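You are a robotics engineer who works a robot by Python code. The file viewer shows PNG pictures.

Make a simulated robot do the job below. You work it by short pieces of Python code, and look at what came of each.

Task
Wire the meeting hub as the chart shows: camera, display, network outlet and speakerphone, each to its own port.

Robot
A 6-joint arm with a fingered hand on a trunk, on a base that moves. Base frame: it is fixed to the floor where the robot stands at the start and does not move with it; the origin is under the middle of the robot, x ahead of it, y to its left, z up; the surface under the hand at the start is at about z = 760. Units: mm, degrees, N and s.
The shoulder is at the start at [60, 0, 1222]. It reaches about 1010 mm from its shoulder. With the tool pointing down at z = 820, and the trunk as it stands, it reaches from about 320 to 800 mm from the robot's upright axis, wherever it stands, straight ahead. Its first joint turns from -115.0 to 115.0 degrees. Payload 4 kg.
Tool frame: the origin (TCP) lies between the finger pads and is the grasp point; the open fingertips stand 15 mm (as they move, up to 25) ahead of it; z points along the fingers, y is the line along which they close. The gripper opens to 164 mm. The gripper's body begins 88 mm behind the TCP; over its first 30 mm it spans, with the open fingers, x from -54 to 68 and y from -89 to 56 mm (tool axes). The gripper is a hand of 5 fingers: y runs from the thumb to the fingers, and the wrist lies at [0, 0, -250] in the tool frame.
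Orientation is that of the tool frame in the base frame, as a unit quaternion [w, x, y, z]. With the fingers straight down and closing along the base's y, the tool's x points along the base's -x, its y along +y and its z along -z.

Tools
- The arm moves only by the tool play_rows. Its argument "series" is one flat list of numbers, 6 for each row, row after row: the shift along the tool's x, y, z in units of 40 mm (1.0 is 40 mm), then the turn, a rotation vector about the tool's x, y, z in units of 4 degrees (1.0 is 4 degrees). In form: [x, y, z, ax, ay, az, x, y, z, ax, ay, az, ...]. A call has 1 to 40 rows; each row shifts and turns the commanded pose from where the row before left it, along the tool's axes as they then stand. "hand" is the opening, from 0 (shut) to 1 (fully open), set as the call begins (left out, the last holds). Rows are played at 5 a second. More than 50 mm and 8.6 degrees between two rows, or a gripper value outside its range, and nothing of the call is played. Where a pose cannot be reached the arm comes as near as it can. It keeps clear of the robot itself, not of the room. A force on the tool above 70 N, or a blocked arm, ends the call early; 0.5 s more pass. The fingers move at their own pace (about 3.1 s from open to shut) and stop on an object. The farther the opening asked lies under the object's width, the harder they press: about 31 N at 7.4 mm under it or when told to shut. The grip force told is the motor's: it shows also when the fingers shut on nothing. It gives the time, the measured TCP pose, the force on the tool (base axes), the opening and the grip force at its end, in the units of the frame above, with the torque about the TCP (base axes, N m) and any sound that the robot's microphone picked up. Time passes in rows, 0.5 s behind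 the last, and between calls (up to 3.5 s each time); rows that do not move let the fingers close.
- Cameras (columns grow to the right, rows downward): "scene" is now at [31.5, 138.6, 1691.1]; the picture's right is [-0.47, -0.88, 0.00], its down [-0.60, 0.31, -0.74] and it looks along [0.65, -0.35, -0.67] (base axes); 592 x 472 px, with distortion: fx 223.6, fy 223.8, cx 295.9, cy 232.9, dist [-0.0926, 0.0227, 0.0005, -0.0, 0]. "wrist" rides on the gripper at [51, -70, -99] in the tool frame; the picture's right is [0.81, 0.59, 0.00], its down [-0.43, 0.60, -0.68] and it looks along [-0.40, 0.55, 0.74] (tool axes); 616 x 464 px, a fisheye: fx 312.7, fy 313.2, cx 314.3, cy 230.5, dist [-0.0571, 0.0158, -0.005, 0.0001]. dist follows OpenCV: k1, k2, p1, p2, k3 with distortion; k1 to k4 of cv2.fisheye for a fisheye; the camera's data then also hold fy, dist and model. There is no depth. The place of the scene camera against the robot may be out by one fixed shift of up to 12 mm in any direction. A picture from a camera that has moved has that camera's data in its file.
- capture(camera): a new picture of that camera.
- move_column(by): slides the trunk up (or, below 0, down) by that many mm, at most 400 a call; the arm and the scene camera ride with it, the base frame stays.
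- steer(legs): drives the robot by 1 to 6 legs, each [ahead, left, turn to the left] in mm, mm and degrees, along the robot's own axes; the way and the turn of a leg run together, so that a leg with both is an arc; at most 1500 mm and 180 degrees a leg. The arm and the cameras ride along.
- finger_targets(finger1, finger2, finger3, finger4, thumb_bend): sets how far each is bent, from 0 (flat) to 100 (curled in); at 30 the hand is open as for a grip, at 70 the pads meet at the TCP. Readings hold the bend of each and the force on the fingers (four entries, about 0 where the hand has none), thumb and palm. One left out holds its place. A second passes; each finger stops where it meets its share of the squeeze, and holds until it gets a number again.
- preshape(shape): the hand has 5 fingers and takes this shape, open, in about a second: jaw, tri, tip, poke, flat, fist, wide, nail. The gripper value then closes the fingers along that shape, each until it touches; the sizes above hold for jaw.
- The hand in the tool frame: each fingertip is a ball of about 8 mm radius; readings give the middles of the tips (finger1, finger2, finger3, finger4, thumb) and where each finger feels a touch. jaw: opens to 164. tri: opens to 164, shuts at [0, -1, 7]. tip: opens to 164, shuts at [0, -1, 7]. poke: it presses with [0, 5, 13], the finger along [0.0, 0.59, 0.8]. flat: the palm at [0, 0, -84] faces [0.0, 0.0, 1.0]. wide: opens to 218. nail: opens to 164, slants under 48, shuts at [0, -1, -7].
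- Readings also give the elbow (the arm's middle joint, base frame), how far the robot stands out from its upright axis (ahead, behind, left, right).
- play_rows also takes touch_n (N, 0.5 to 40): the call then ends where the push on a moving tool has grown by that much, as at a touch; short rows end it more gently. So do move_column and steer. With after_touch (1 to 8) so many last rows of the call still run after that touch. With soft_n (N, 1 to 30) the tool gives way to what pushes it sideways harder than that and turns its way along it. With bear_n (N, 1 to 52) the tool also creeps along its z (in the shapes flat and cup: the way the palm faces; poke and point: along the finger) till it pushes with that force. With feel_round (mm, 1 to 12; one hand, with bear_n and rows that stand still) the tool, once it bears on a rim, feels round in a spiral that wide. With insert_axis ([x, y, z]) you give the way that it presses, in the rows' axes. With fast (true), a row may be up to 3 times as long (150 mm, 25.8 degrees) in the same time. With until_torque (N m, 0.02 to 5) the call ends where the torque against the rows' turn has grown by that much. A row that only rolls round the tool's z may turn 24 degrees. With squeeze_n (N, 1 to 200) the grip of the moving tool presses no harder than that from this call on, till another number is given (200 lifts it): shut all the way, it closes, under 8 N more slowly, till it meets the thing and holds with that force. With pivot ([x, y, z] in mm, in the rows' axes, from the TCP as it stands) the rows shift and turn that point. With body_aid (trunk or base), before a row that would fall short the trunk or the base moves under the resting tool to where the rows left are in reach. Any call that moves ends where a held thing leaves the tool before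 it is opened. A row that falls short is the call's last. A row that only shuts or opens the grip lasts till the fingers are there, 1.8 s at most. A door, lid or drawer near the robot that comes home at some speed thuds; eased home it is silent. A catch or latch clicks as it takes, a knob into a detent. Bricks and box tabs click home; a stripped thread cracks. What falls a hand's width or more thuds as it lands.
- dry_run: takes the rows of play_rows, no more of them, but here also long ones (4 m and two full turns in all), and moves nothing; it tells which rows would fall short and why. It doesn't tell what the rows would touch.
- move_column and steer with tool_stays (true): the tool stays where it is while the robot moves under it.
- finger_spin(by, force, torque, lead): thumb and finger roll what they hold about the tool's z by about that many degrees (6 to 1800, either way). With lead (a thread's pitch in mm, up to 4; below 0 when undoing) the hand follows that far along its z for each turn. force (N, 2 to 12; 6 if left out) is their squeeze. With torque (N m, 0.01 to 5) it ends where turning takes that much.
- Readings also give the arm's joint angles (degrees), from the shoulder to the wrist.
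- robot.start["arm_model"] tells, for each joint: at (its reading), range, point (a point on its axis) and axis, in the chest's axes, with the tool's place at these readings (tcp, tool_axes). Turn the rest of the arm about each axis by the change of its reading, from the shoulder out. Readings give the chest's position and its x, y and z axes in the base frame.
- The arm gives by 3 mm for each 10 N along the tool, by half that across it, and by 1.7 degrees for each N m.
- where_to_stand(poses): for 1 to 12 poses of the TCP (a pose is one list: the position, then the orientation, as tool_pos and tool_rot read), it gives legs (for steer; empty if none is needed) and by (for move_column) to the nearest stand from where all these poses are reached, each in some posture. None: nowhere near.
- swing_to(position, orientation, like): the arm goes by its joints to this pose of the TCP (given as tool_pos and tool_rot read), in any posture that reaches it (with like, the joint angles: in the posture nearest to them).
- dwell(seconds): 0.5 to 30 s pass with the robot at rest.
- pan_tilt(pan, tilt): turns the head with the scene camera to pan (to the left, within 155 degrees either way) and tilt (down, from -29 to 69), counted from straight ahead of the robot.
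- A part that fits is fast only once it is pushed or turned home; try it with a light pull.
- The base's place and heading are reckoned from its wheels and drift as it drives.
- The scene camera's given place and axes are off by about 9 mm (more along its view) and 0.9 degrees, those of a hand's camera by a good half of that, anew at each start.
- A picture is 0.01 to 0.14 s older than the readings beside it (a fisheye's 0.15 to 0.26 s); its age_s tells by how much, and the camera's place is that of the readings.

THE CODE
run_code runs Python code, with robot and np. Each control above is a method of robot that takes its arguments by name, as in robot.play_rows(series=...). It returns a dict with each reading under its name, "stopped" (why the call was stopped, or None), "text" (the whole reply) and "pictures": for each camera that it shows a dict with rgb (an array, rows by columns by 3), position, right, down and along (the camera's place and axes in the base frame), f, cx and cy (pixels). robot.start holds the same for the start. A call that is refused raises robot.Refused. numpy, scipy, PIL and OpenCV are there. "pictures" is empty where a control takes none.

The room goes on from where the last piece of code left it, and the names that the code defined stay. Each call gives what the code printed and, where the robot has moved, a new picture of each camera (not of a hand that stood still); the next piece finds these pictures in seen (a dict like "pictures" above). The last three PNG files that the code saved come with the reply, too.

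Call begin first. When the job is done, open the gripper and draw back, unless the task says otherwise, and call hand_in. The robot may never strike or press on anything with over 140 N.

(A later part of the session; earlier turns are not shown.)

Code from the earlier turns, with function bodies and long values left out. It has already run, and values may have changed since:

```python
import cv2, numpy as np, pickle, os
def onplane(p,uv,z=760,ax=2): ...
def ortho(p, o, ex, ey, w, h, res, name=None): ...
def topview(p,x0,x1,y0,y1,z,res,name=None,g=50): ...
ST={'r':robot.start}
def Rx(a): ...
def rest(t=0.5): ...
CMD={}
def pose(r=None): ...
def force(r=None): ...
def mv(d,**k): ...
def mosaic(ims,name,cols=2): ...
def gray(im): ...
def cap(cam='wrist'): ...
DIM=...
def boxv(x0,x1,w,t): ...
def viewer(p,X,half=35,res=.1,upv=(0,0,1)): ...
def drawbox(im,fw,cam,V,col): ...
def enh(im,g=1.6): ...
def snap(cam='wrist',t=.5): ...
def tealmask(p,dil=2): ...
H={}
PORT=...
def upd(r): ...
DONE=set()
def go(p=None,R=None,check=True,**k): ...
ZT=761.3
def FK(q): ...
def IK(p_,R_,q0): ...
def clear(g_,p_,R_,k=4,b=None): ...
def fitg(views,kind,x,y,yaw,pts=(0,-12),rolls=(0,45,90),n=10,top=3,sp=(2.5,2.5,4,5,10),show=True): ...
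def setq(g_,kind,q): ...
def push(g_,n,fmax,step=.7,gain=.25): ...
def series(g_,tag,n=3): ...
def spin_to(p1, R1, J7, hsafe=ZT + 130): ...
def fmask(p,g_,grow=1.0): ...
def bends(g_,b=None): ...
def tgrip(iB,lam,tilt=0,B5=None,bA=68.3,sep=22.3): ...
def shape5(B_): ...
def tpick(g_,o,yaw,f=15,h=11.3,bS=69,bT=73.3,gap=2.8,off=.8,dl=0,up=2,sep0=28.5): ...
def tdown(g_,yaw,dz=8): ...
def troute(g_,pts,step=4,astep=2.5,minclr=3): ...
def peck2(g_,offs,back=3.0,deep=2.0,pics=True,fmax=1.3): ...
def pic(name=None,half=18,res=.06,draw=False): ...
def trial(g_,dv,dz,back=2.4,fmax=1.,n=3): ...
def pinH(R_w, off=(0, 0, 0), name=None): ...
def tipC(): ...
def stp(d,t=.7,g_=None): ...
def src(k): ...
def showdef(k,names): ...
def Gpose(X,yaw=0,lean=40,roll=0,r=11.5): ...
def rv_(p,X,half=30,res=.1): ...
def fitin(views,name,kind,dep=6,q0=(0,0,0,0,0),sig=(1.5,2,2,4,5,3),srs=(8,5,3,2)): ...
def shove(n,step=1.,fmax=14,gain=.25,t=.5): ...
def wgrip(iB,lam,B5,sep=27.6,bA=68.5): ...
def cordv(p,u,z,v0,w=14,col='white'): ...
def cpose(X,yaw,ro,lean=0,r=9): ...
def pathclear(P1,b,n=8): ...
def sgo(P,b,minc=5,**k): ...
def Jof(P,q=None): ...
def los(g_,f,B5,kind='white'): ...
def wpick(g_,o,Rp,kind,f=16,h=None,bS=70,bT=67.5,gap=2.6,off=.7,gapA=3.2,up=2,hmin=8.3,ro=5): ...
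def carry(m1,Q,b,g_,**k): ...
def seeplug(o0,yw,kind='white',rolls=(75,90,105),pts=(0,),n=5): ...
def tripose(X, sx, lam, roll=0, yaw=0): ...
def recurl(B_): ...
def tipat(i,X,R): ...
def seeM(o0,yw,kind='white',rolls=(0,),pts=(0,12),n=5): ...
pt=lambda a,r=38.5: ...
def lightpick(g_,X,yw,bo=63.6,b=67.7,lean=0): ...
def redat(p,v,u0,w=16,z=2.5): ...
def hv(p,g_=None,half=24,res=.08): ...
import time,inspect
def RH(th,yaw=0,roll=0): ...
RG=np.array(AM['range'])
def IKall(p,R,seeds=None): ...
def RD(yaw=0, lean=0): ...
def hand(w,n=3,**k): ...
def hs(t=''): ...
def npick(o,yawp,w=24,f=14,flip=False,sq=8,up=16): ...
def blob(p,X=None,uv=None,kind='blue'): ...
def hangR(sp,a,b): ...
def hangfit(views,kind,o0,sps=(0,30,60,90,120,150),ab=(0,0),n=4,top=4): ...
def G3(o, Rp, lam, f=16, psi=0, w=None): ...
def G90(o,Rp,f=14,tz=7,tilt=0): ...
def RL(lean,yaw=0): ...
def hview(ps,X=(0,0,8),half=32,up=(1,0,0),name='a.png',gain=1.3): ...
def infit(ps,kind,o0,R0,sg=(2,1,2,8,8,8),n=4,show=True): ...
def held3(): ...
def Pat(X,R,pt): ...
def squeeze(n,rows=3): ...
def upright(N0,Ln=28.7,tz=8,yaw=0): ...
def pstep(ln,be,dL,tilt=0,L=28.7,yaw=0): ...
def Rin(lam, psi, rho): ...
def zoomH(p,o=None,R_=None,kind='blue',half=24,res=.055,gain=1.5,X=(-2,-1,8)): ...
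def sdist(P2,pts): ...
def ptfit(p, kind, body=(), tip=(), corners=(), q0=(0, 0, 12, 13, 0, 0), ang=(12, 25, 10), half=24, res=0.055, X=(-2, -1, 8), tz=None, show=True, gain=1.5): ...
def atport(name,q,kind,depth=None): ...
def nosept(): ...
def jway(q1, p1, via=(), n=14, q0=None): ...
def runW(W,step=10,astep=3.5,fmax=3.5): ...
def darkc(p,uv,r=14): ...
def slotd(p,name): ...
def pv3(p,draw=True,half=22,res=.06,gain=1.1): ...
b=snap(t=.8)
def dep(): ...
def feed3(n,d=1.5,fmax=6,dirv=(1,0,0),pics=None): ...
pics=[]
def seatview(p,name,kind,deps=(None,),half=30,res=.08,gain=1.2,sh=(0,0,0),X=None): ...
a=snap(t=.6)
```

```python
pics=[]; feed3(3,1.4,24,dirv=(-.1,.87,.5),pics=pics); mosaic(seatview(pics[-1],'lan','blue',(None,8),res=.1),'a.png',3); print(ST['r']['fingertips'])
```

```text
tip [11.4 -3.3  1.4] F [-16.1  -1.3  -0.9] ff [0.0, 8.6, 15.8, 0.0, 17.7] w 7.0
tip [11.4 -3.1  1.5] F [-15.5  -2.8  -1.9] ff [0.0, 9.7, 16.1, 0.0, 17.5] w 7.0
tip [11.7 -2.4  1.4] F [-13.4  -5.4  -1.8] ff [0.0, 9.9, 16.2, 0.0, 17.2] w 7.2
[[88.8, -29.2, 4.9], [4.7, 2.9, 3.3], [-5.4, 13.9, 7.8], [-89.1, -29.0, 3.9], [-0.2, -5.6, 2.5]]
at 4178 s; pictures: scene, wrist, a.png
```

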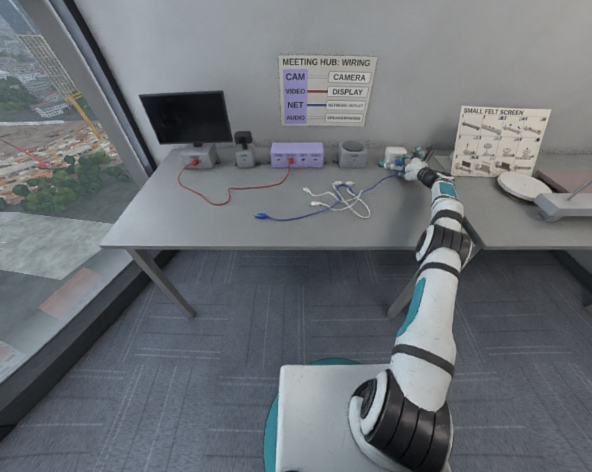

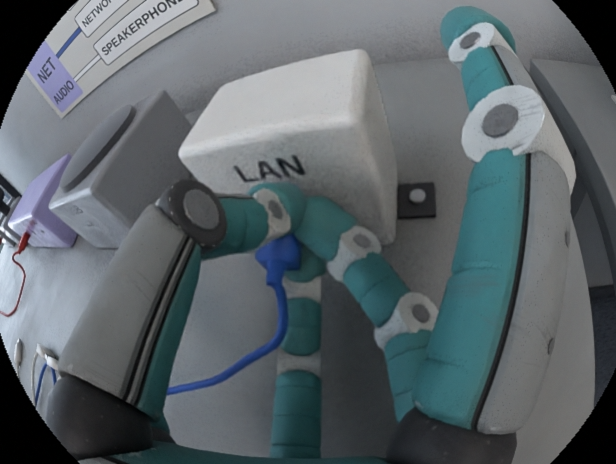

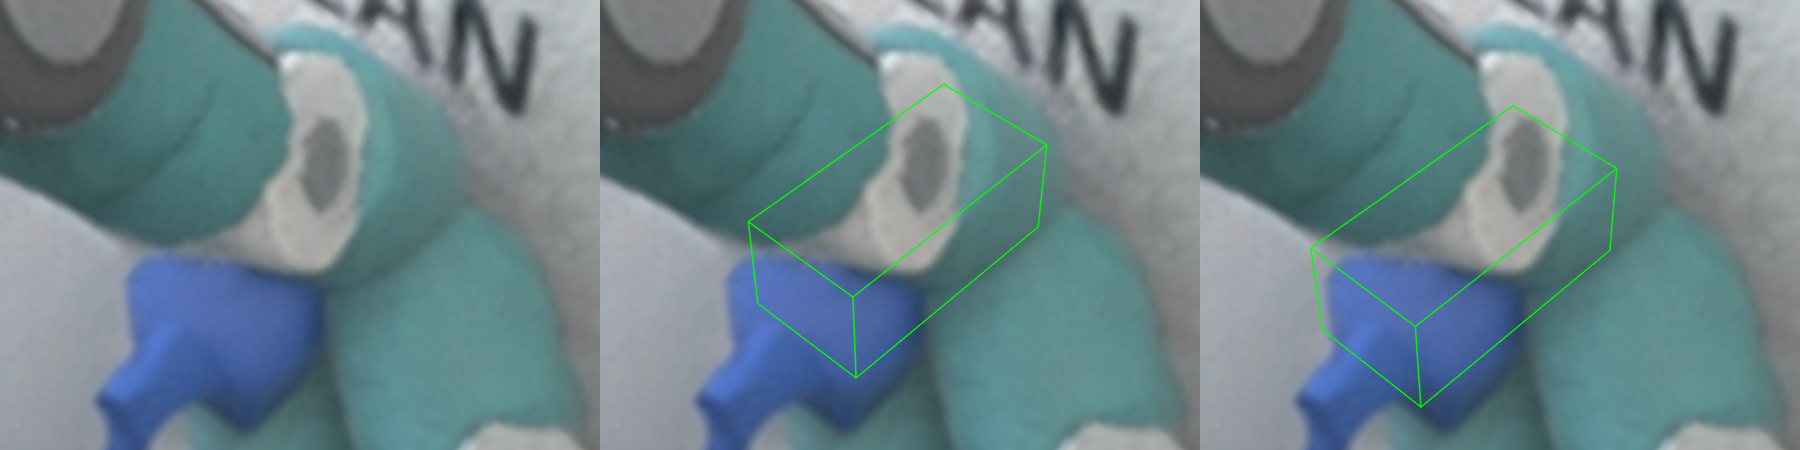

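```python
def faceim(p,X,w=70,h=50,res=.15): return ortho(p,X+np.array([0,w/2,h*.75]),[0,-1,0],[0,0,-1],w,h,res)
def labelshift(ref,p,name,box=(-20,20,9,25),res=.15):
    # slot place in picture p, by way of the label seen together with the slot in ref
    X=PORT[name]; s0=slotd(ref,name); a=gray(faceim(ref,X+s0)).astype(np.float32); b=gray(faceim(p,X)).astype(np.float32)
    x0,x1=[int((35-v)/res) for v in (box[1],box[0])]; y0,y1=[int((37.5-z)/res) for z in (box[3],box[2])]
    tm=cv2.dilate(tealmask({'rgb':faceim(p,X)},1).astype(np.uint8),np.ones((9,9)))>0; b[tm]=np.median(b[y0:y1,x0:x1])
    m=cv2.matchTemplate(b,a[y0:y1,x0:x1],cv2.TM_CCOEFF_NORMED); j,i=np.unravel_index(m.argmax(),m.shape); return np.array([0,-(i-x0)*res,-(j-y0)*res]),m.max()
REF=b; a=pics[-1]; sh,sc=labelshift(REF,a,'lan'); print(sh,sc)
mosaic(seatview(a,'lan','blue',(None,8),res=.1,sh=sh),'a.png',3); mosaic([faceim(REF,PORT['lan']),faceim(a,PORT['lan'])],'b.png',2)
```

```text
[ 0.   -0.45 -1.35] 0.8869984
at 4178 s; pictures: a.png, b.png
```

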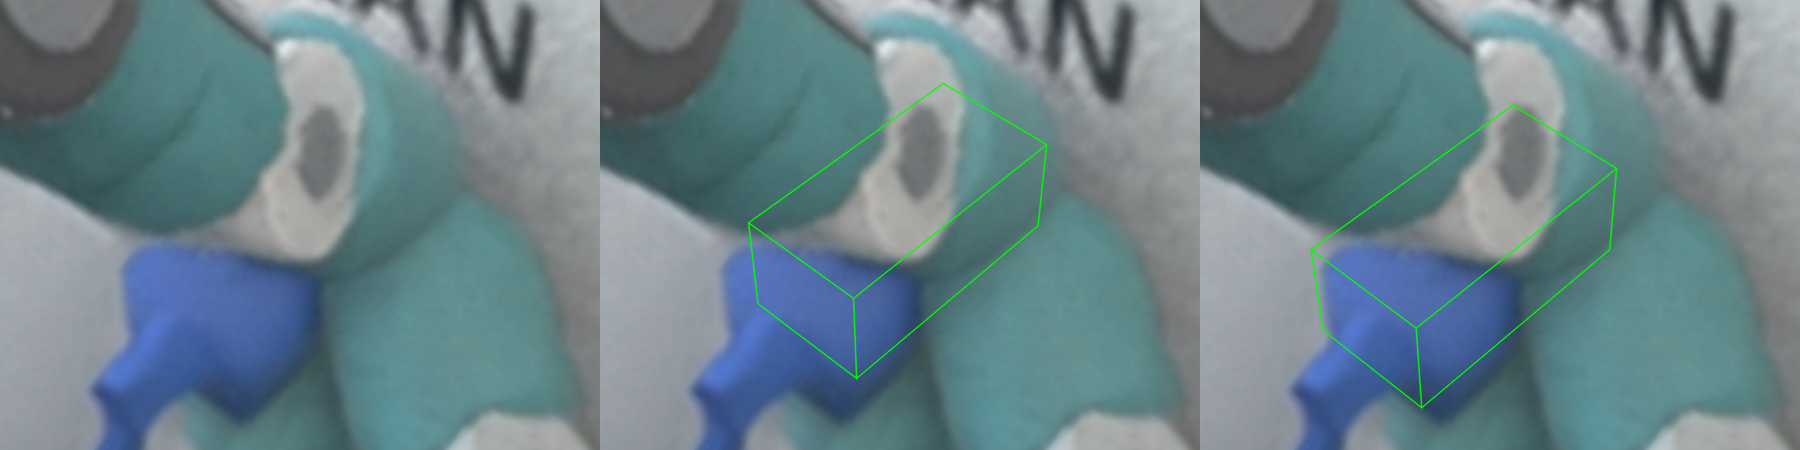

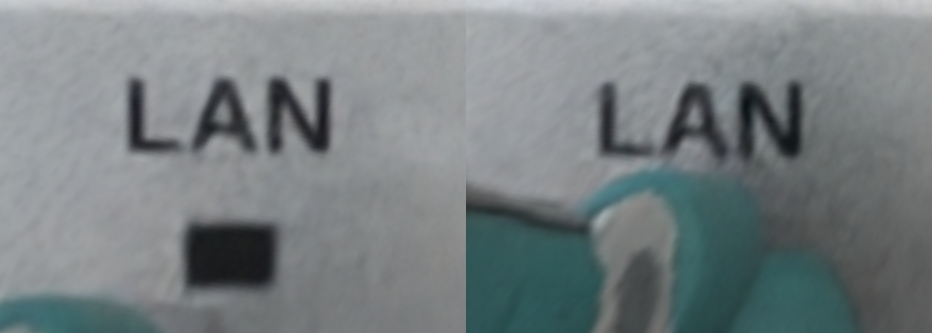

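```python
mv([0,-1,0],step=1,show=False); squeeze(28,3); pics=[]; feed3(7,1.5,27,pics=pics); a=pics[-1]; sh,sc=labelshift(REF,a,'lan'); print(sh,sc)
mosaic(seatview(a,'lan','blue',(None,8),res=.1,sh=sh),'a.png',3); print(ST['r']['fingertips'])
```

```text
tip [12.6 -1.2  1.5] F [-13.7  -4.1  -3.2] ff [0.1, 13.9, 21.4, 0.0, 22.8] w 8.0
tip [15.4 -3.1  1.7] F [-14.   -2.6  -1.4] ff [0.0, 13.0, 21.5, 0.0, 24.0] w 8.2
tip [17.1 -3.2  2.3] F [-12.4  -5.1  -3.1] ff [0.1, 0.1, 19.4, 0.0, 27.0] w 8.6
tip [18.3 -3.1  1.6] F [-16.1  -3.3  -2.6] ff [0.0, 0.0, 20.0, 0.0, 28.1] w 8.6
tip [18.7 -3.3  1.3] F [-22.6  -1.5  -2.8] ff [0.0, 0.0, 26.2, 0.0, 28.6] w 8.6
tip [17.9 -4.2  1. ] F [-25.5  -0.2  -4.2] ff [0.0, 0.0, 29.2, 0.0, 28.3] w 8.8
tip [18.1 -4.2  1.1] F [-30.8  -0.4  -4.6] ff [0.0, 0.1, 32.2, 0.0, 31.0] w 9.1
[ 0.   -1.35 -1.35] 0.7539756
[[88.8, -29.2, 4.9], [4.8, 3.1, 1.9], [-5.6, 13.4, 7.2], [-89.1, -29.0, 3.9], [-0.4, -3.4, 2.3]]
at 4187 s; pictures: scene, wrist, a.png
```

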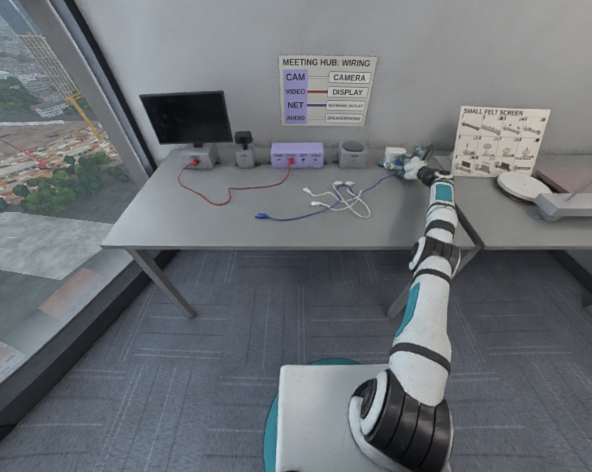

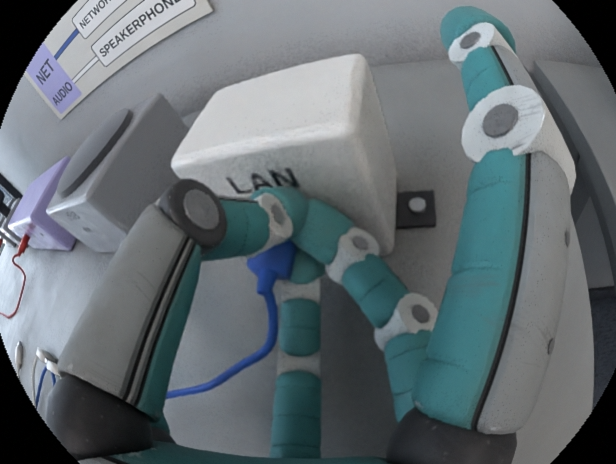

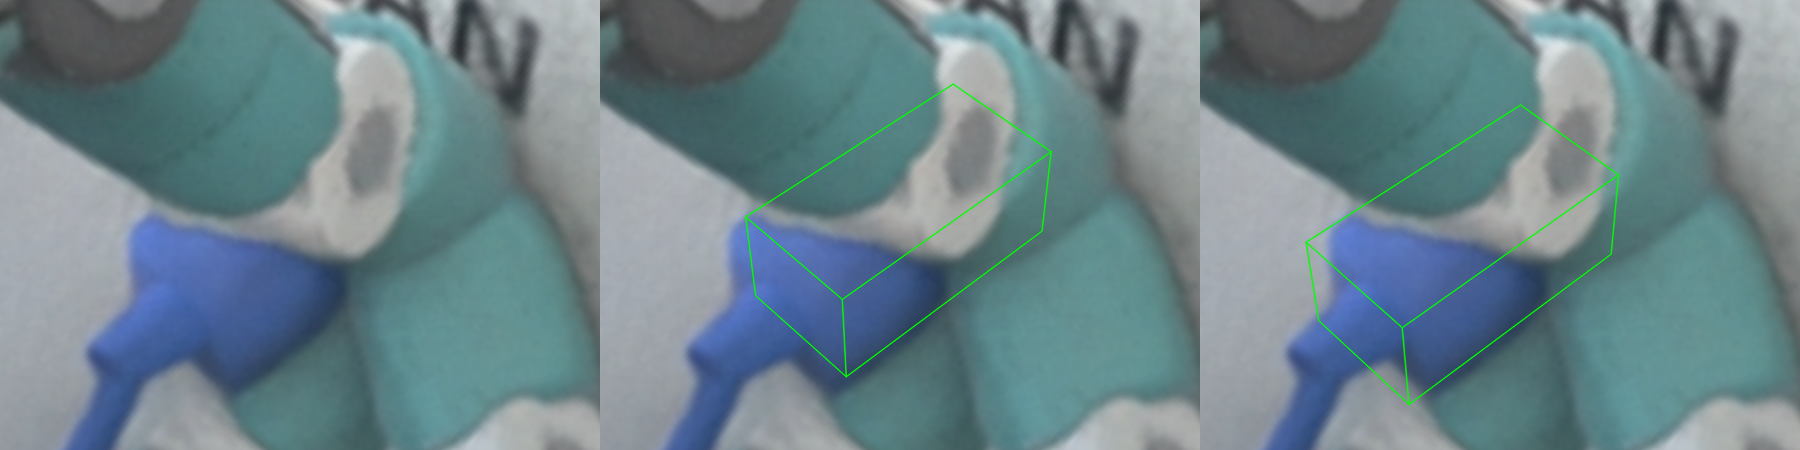

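```python
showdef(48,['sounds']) 
for i in range(12):
    mv([-1.5,0,0],step=1.5,show=False); rest(.5); F=force(); print(dep(),F.round(1),ST['r']['finger forces'][:5])
    if F[0]>3: break
```

```text
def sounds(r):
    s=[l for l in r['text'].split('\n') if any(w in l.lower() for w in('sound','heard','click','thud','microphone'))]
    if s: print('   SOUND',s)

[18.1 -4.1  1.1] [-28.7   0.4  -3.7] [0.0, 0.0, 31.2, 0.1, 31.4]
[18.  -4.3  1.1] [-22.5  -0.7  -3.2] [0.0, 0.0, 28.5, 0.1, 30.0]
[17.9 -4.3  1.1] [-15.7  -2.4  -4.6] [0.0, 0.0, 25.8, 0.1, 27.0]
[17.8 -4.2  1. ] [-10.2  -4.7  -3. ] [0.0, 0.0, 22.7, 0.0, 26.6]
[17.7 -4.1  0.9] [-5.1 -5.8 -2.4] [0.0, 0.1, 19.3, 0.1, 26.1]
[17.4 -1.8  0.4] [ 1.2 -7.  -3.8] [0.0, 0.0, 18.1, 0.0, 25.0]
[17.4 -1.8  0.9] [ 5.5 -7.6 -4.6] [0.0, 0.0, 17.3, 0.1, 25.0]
at 4193 s; pictures: scene, wrist
```

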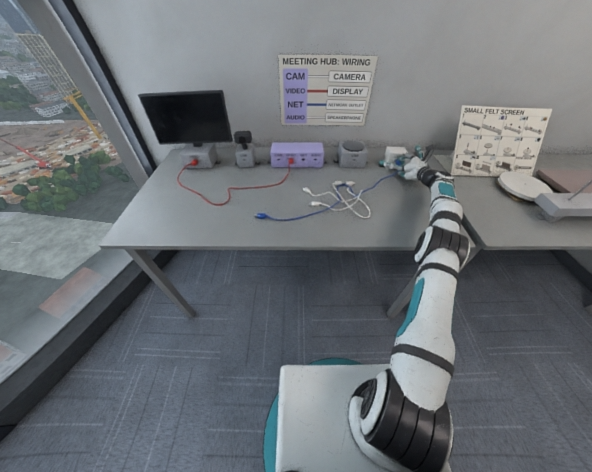

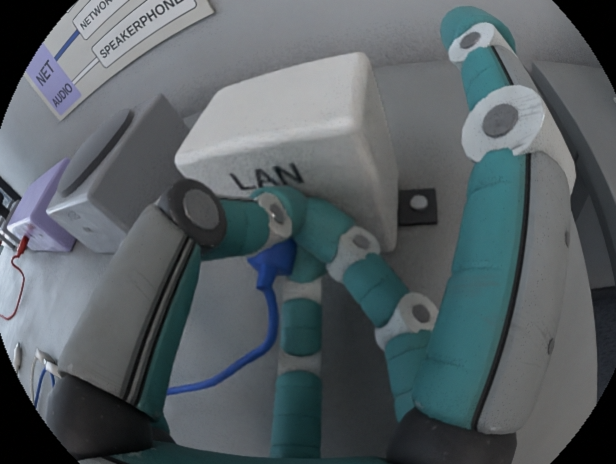

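```python
def relax(n=3):
    for i in range(n):
        rest(.5); F=force()
        if np.linalg.norm(F)<1.5: break
        mv(np.clip(F*[.28,.45,.45],-3,3),step=1.5,show=False)
    rest(.5); print('relaxed',force().round(1))
relax(); hand(21,5); rest(.6); hs('open'); a=cap()
mv([-8,0,1],step=2,touch_n=3,show=False); b=snap(t=.6); hs()
mosaic([*seatview(a,'lan','blue',(),res=.1),*seatview(b,'lan','blue',(None,),res=.1)],'a.png',3)
```

```text
relaxed [2.1 0.  1. ]
open w 22.0 gF 0.0 ff [0.1, 2.7, 0.5, 0.1, 8.9, 0.1] F [-10.3  -0.5  -2.1] p [ 868.7 -412.9  808. ] tips [[11.3, 15.0, 5.3], [-11.6, 15.0, 6.1], [0.6, -16.4, 6.1]] None
 w 21.3 gF 0.0 ff [0.0, 0.0, 0.3, 0.0, 0.1, 0.0] F [-0.1 -0.1 -0.4] p [ 864.2 -410.   811.2] tips [[11.5, 15.0, 7.2], [-11.0, 15.9, 5.8], [-0.2, -19.0, 6.8]] None
at 4202 s; pictures: scene, wrist, a.png
```

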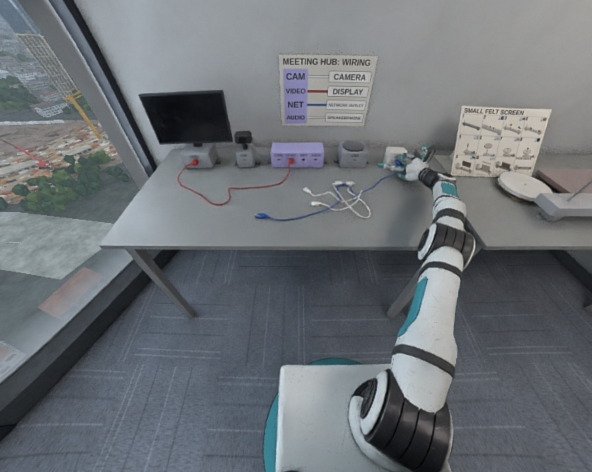

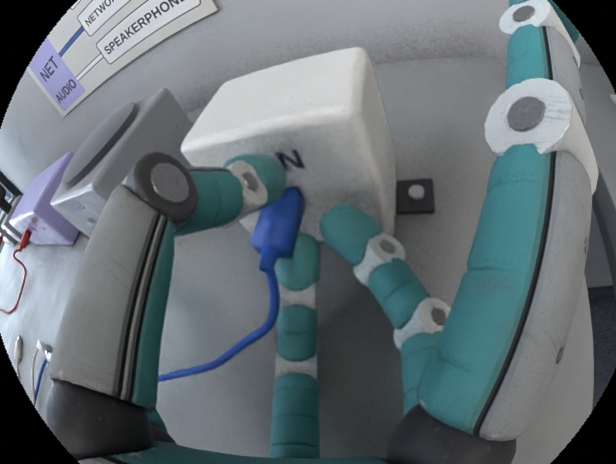

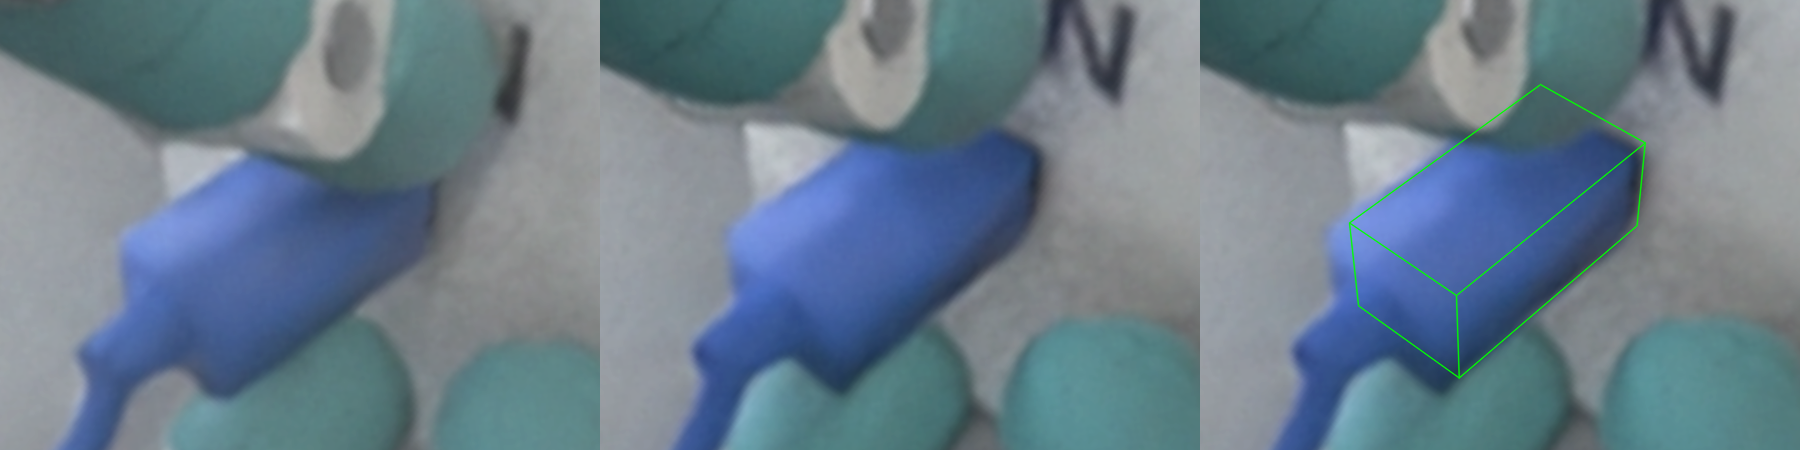

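```python
def seatpose(name,back=0,lam=15,f=20,sh=(0,0,0)): return G3(PORT[name]+sh+[-back,0,0],Rx(180),lam,f)
P=seatpose('lan',sh=(-1,-.5,-.5)); b24=[0,63,63,0,63]; print(clear(None,*P,k=2,b=b24),Jof(P))
hand(24,3); sgo(P,b24,step=1.5,astep=2,minc=0,touch_n=4); a=snap(t=.6); hs(); print(P[1].T@(pose()[0]-P[0]))
mosaic([zoomH(a,half=32,res=.1,gain=1.2)[0]],'a.png',1)
```

```text
[(-0.7, 'desk', 'f2.1'), (7.0, 'lan', 'f5.tip')] [ 23.  60.   0.  55. 110.  25.  62.]
clr (-3.2, 'desk', 'f3.1')
Traceback (most recent call last):
  File "code519", line 3, in <module>
    hand(24,3); sgo(P,b24,step=1.5,astep=2,minc=0,touch_n=4); a=snap(t=.6); hs(); print(P[1].T@(pose()[0]-P[0]))
                ~~~^^^^^^^^^^^^^^^^^^^^^^^^^^^^^^^^^^^^^^^^^
  File "code399", line 5, in sgo
    c=pathclear(P,b); print('clr',c); assert c[0]>minc,c
                                             ^^^^^^^^^
AssertionError: (-3.2, 'desk', 'f3.1')
at 4202 s; pictures: scene, wrist
```

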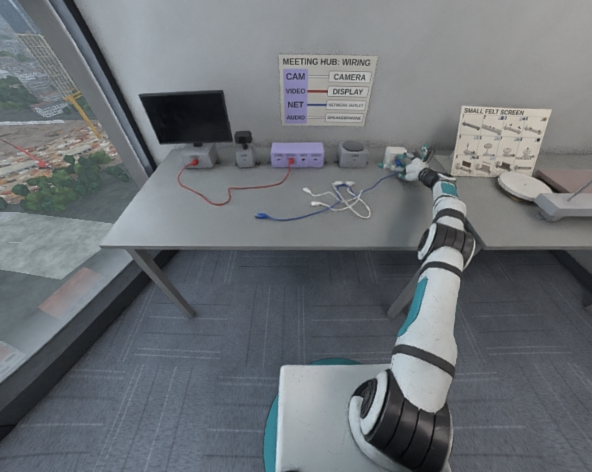

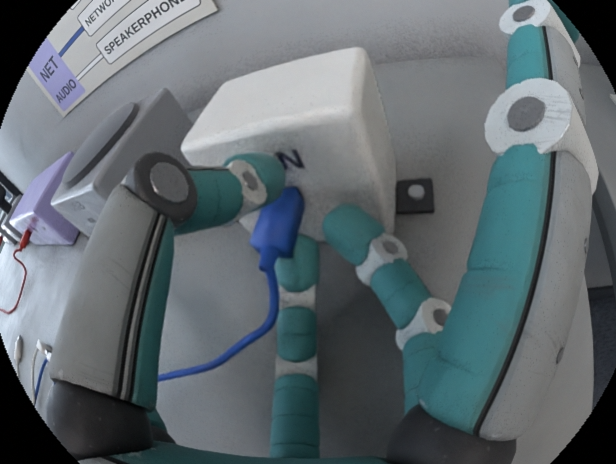

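```python
P=seatpose('lan',lam=17,f=19,sh=(-1,-.5,-.5))
sgo(P,b24,step=1.5,astep=2,minc=-4,touch_n=4); a=snap(t=.6); hs(); print(P[1].T@(pose()[0]-P[0]))
squeeze(8,6); rest(.6); hs('shut'); print(ST['r'].get('touch')); b=cap()
mosaic([zoomH(p,half=32,res=.1,gain=1.2)[0] for p in (a,b)],'a.png',2)
```

```text
clr (-2.9, 'desk', 'f3.1')
 w 23.6 gF 0.0 ff [0.1, 0.1, 0.0, 0.0, 0.0, 0.1] F [ 0.1 -0.2  0.2] p [ 860.3 -398.4  804.4] tips [[12.0, 15.8, 6.9], [-12.1, 17.3, 6.7], [-0.4, -19.9, 6.1]] None
[-0.31 -0.65 -0.22]
shut w 10.8 gF 8.2 ff [0.0, 4.6, 4.6, 0.1, 8.4, 0.0] F [ 1.5 -0.   0.8] p [ 860.8 -398.3  804.7] tips [[7.1, 10.7, 6.3], [-6.8, 9.5, 5.9], [0.2, -15.9, 6.2]] None
[None, [5.1, 5.1, 5.6], [-5.4, 4.5, 4.2], None, [0.4, -8.8, 8.6]]
at 4209 s; pictures: scene, wrist, a.png
```

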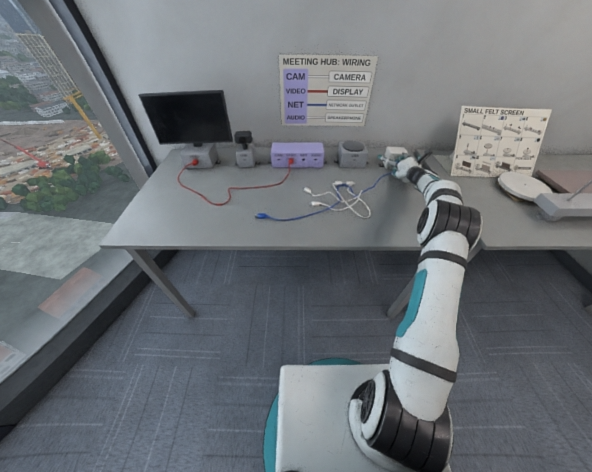

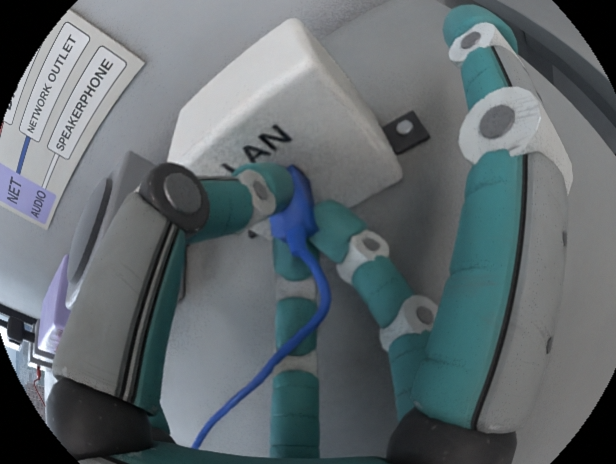

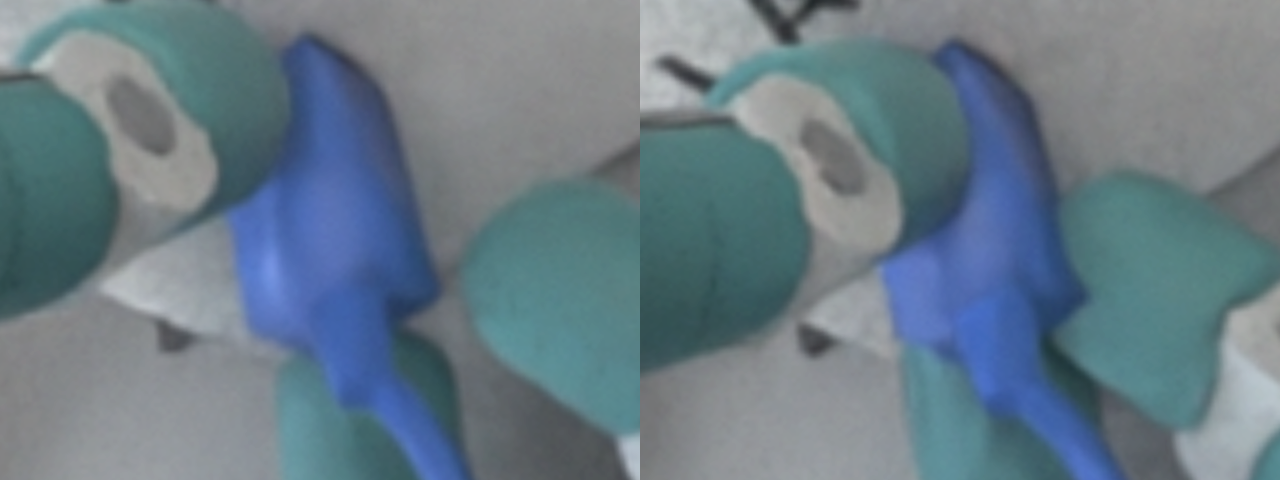

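```python
squeeze(28,4); rest(.5); hs(); H.update(o=pose()[1].T@(PORT['lan']-pose()[0]),R=pose()[1].T)
pics=[cap()]; feed3(8,1.5,24,pics=pics); relax(5); pics.append(cap())
mosaic([seatview(p,'lan','blue',(),res=.1)[0] for p in (pics[0],pics[-2],pics[-1])],'a.png',3)
```

```text
w 10.9 gF 27.6 ff [0.1, 15.6, 16.1, 0.1, 26.0, 0.1] F [ 2.9 -0.2  1.8] p [ 860.8 -398.2  805.2] tips [[6.4, 9.5, 6.2], [-6.2, 8.3, 5.7], [-0.2, -13.0, 6.0]] None
tip [13.  -0.1  0.2] F [0.4 1.  1.4] ff [0.0, 16.4, 16.8, 0.1, 26.2] w 11.4
tip [13.3 -0.2  0.1] F [-3.1  0.6  2.8] ff [0.1, 16.5, 16.8, 0.1, 27.7] w 11.5
tip [13.5 -0.1 -0. ] F [-6.5  0.8  3.3] ff [0.0, 17.3, 17.6, 0.0, 28.8] w 11.6
   SOUND ['heard: snap']
tip [14.5 -0.6 -0.3] F [-8.7  0.9  3.2] ff [0.1, 17.8, 18.1, 0.0, 29.3] w 11.6
tip [16.2 -0.2 -0.5] F [-11.2   1.9   3.5] ff [0.0, 18.3, 18.7, 0.1, 30.5] w 11.8
tip [16.6 -0.2 -0.5] F [-14.4   2.5   3.4] ff [0.1, 18.9, 19.6, 0.1, 31.6] w 11.9
tip [17.4 -0.5  1.2] F [-18.8   3.1   3.5] ff [0.0, 20.3, 20.9, 0.1, 32.9] w 12.3
tip [17.7 -1.9  0.7] F [-22.1   3.8   2.7] ff [0.0, 22.3, 22.2, 0.1, 33.4] w 12.5
relaxed [ 0.6 -0.6 -2.4]
at 4224 s; pictures: scene, wrist, a.png
```

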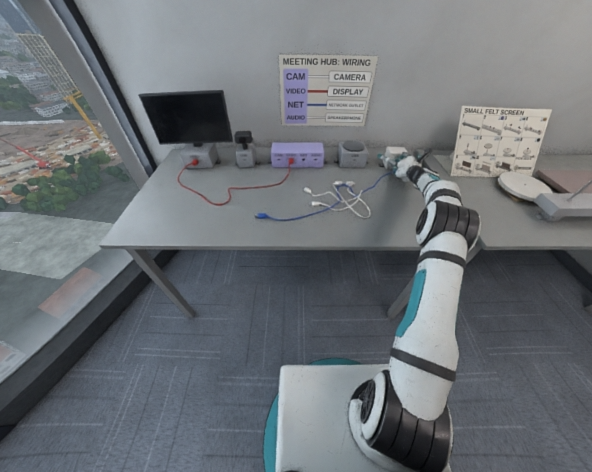

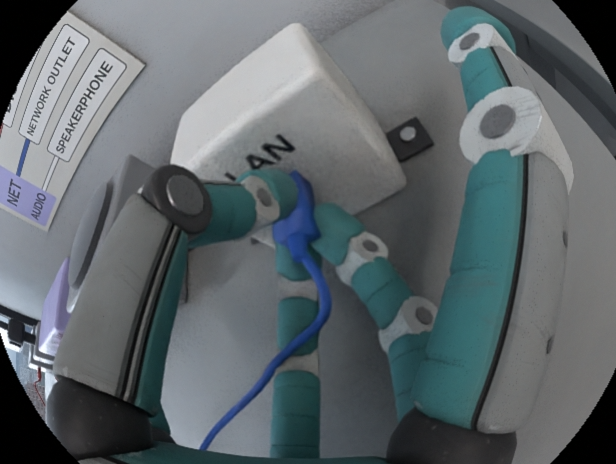

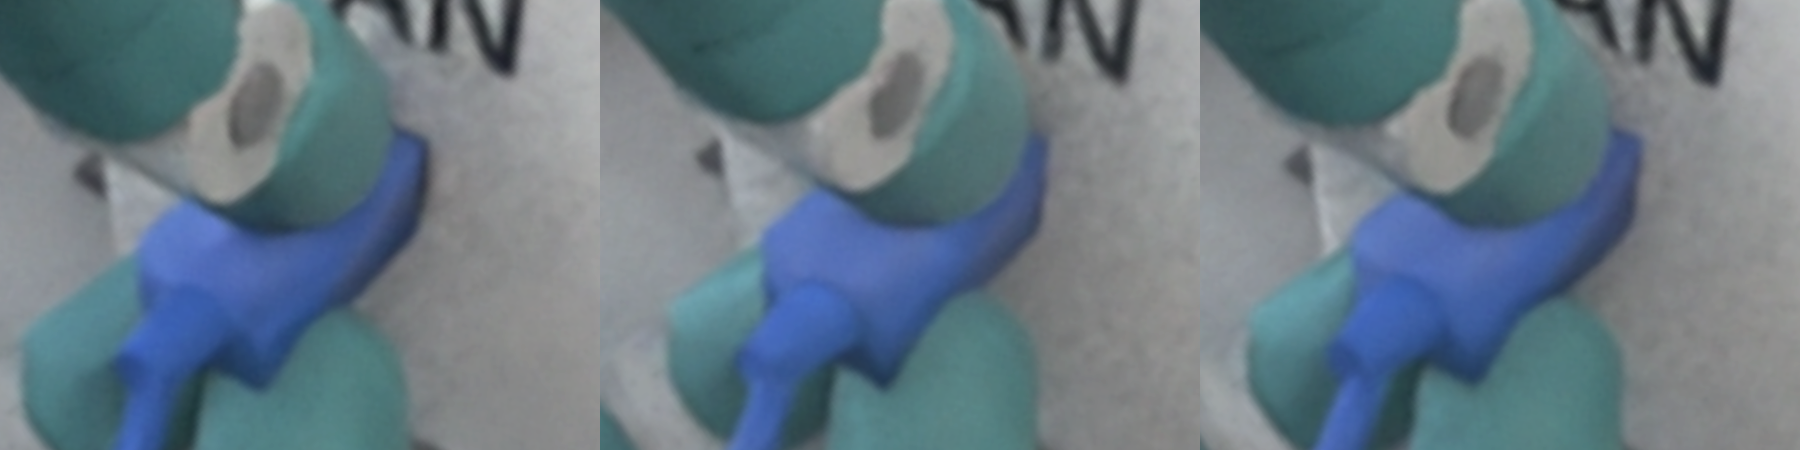

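```python
DONE.add('lan'); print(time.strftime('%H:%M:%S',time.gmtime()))
hand(24,5); rest(.5); hs()
mv([-22,0,2],step=3,touch_n=3,show=False); a=snap(t=.4); hs()
mv([-40,-25,4],step=5,touch_n=3,show=False); b=snap(t=.4); hs()
mosaic([a['rgb'],b['rgb']],'a.png',2)
```

```text
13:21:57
 w 22.8 gF 0.1 ff [0.0, 0.0, 0.1, 0.0, 0.1, 0.0] F [-0.  -0.   0.1] p [ 862.6 -398.9  806.1] tips [[12.8, 16.9, 6.8], [-12.0, 16.2, 6.9], [0.2, -21.5, 7.3]] None
Traceback (most recent call last):
  File "code522", line 3, in <module>
    mv([-22,0,2],step=3,touch_n=3,show=False); a=snap(t=.4); hs()
                                                 ~~~~^^^^^^
Refused: 0.4 is not a number from 0.5 to 30
at 4228 s; pictures: scene, wrist
```

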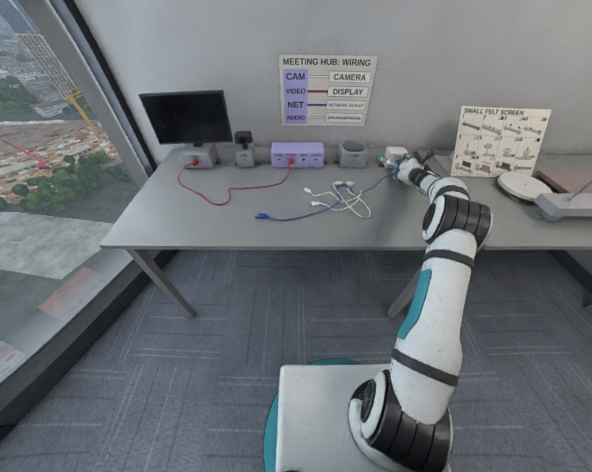

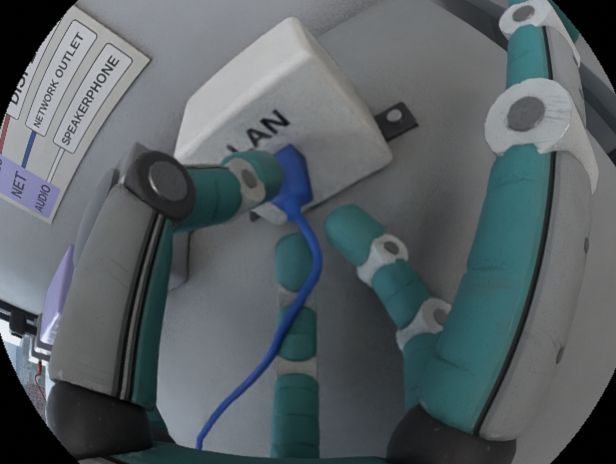

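```python
mv([-45,-35,4],step=5,touch_n=3,show=False); mv([-30,0,70],step=10,show=False); a=snap(); hs()
bb=[10,46,46,10,46]; hand(100,8)
def qsol(P,pos6=True,near=None):
    S=IKall(*P,seeds=([0,20,0,100,0,60,0],[20,30,0,100,110,40,40],[-20,30,0,100,-110,40,-40],[-40,20,0,110,-100,50,80],[0,20,0,100,0,-40,170],[0,20,0,100,0,-40,-170]))
    q0=np.array(ST['r']['joint angles']) if near is None else near; S=[(m,q) for m,q in S if m>1]; assert S,'no posture'
    return min(S,key=lambda a:np.abs(a[1]-q0).sum())[1]
def travel(P,via=(),n=10,minc=12,step=30,astep=7,fmax=99,holding=False):
    q1=qsol(P); q0=np.array(ST['r']['joint angles']); pts=np.array([CMD['p'],*via,P[0]],float); s=np.r_[0,np.cumsum(np.linalg.norm(np.diff(pts,axis=0),axis=1))]+1e-6*np.arange(len(pts)); s/=s[-1]; W=[]; q=q0; b_=list(ST['r']['bend'])
    for f in np.linspace(0,1,n+1)[1:]:
        R=FK(q0+(q1-q0)*f)[1] if f<.999 else P[1]; p=np.array([np.interp(f,s,pts[:,i]) for i in range(3)]); q=IK(p,R,q); c=clear(None,p,R,k=1,b=b_)[0]
        m=min(min(q[i]-RG[i,0],RG[i,1]-q[i]) for i in (0,1,3,4,5,6)); assert (c[0]>minc or (f>.999 and c[0]>2)) and m>0,(f,p,q.round(),c); W.append((p,R))
    for p,R in W:
        go(p,R,step=step,astep=astep,show=False)
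        if holding and (not held3() or np.linalg.norm(force())>3.5): hs('STOP'); return False
    print('J',np.round(ST['r']['joint angles'])); return True
travel((np.array([560,-20,900.]),RD(0,10))); A=snap(t=.8)
topview(A,390,900,-330,300,ZT+4,.6,'a.png');
```

```text
w 22.7 gF 0.0 ff [0.0, 0.1, 0.0, 0.0, 0.1, 0.0] F [ 0.4 -0.5  0.1] p [ 765.9 -435.   881.3] tips [[12.8, 16.9, 6.8], [-10.8, 15.8, 7.2], [0.2, -21.5, 7.3]] None
J [-10.  19.   0.  82.  -2.  70.  10.]
at 4248 s; pictures: scene, wrist, a.png
```

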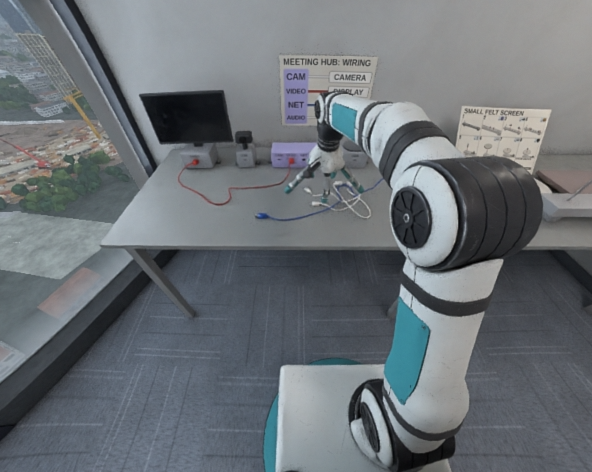

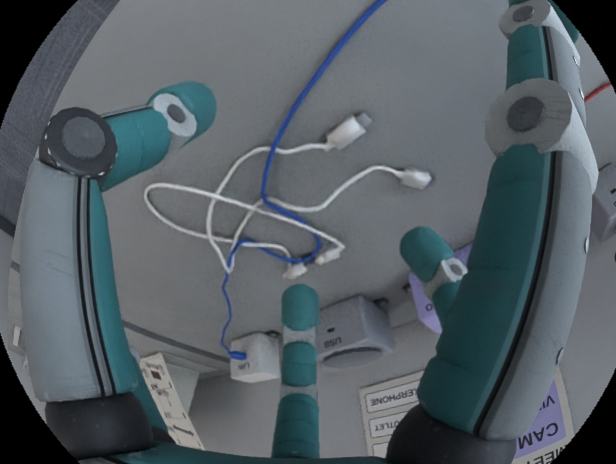

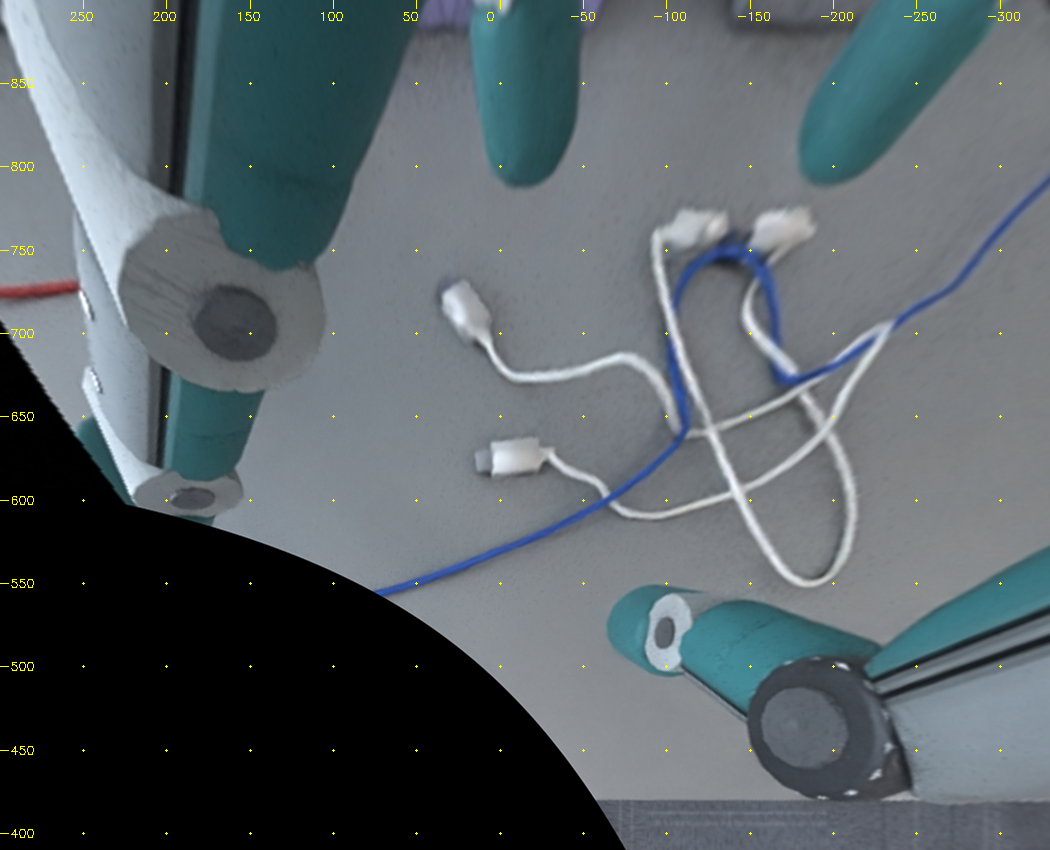

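```python
S=cap('scene'); X=onplane(S,(262,215),ZT+6)[0]; print(X)
upd(robot.preshape(shape='nail')); hand(70,8)
travel((np.array([X[0],X[1],ZT+75]),RD(0,0)),n=4); A=snap(t=.8)
mv([0,0,-33],step=10,show=False); B=snap(t=.8)
mosaic([topview(p,X[0]-60,X[0]+60,X[1]-70,X[1]+70,ZT+6,.25,g=20) for p in (A,B)],'b.png',2)
```

```text
[532.46 193.39 767.3 ]
J [-29.  35.   0.  66.   0.  78.  28.]
at 4259 s; pictures: scene, wrist, b.png
```

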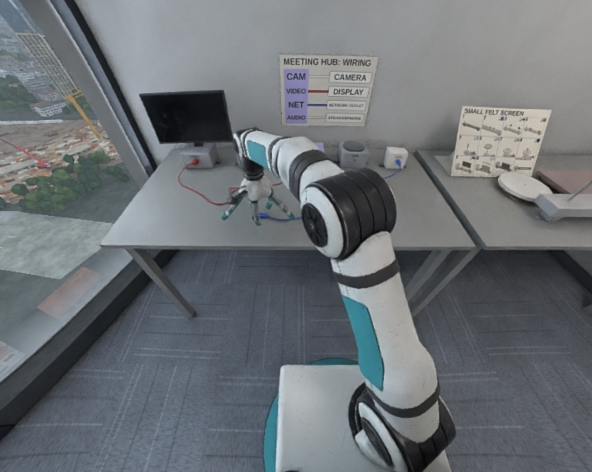

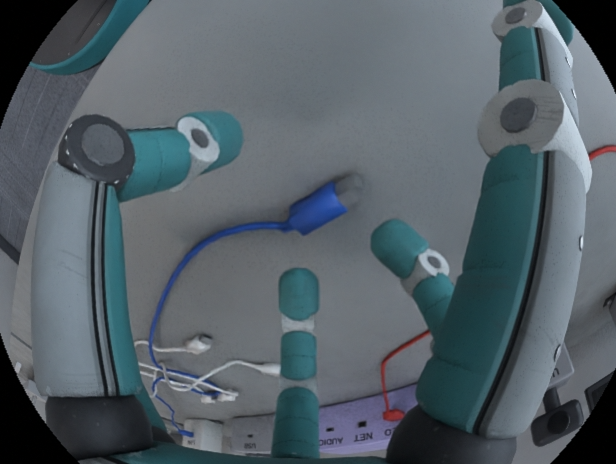

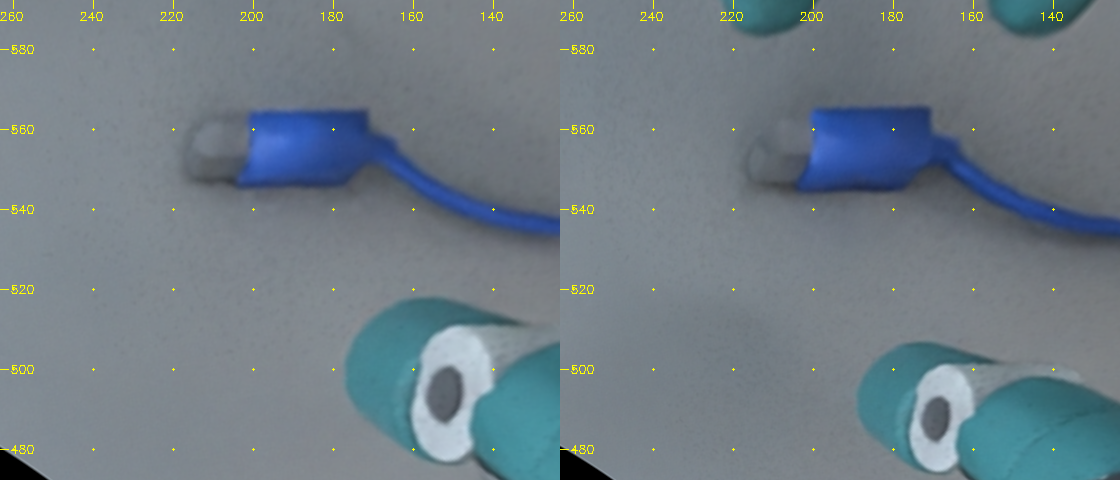

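```python
o,R_=fitg([A,B],'blue',555,202,90,pts=(0,),rolls=(0,90),n=4,top=6); print(o,R_.round(2))
for v in (100,150,200):
    print(v,[[(m,q.tolist()) for m,q in IKall(np.array([415,v,770.]),RH(th),seeds=([-50,20,0,110,-110,50,-50],[-50,20,0,110,70,-50,130]))] for th in (45,25)])
```

```text
1361 56 [554.4 202.7  90.4  -0.7  88.2  -0.5]
1330 55 [554.5 202.7  90.2  -0.9  88.2  -0.5]
1303 54 [554.5 202.6  90.3  -0.7  88.6  -0.5]
1303 54 [554.5 202.6  90.4  -0.6  88.5  -0.5]
1299 54 [554.5 202.6  90.4  -0.6  88.5  -0.5]
1093 45 [554.3 202.5  91.5   0.9 -10.9  -0.6]
[554.37 202.66 767.93] [[-0.01 -0.03  1.  ]
 [ 1.    0.01  0.01]
 [-0.01  1.    0.03]]
100 [[(10, [-39.0, -0.0, 0.0, 137.0, -80.0, 26.0, -72.0]), (10, [-39.0, -0.0, 0.0, 137.0, 100.0, -26.0, 108.0])], [(2, [-44.0, 5.0, 0.0, 145.0, -120.0, 47.0, -28.0]), (2, [-44.0, 6.0, 0.0, 145.0, 60.0, -47.0, 152.0])]]
150 [[(15, [-45.0, 4.0, 0.0, 132.0, -76.0, 31.0, -72.0]), (15, [-45.0, 4.0, 0.0, 132.0, 104.0, -31.0, 108.0])], [(8, [-50.0, 10.0, 0.0, 139.0, -112.0, 49.0, -31.0]), (8, [-50.0, 10.0, 0.0, 139.0, 68.0, -49.0, 149.0])]]
200 [[(22, [-50.0, 9.0, 0.0, 125.0, -72.0, 34.0, -72.0]), (22, [-50.0, 9.0, 0.0, 125.0, 108.0, -34.0, 108.0])], [(15, [-55.0, 15.0, 0.0, 132.0, -106.0, 50.0, -35.0]), (15, [-55.0, 15.0, 0.0, 132.0, 74.0, -50.0, 145.0])]]
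at 4259 s; pictures: a.png
```

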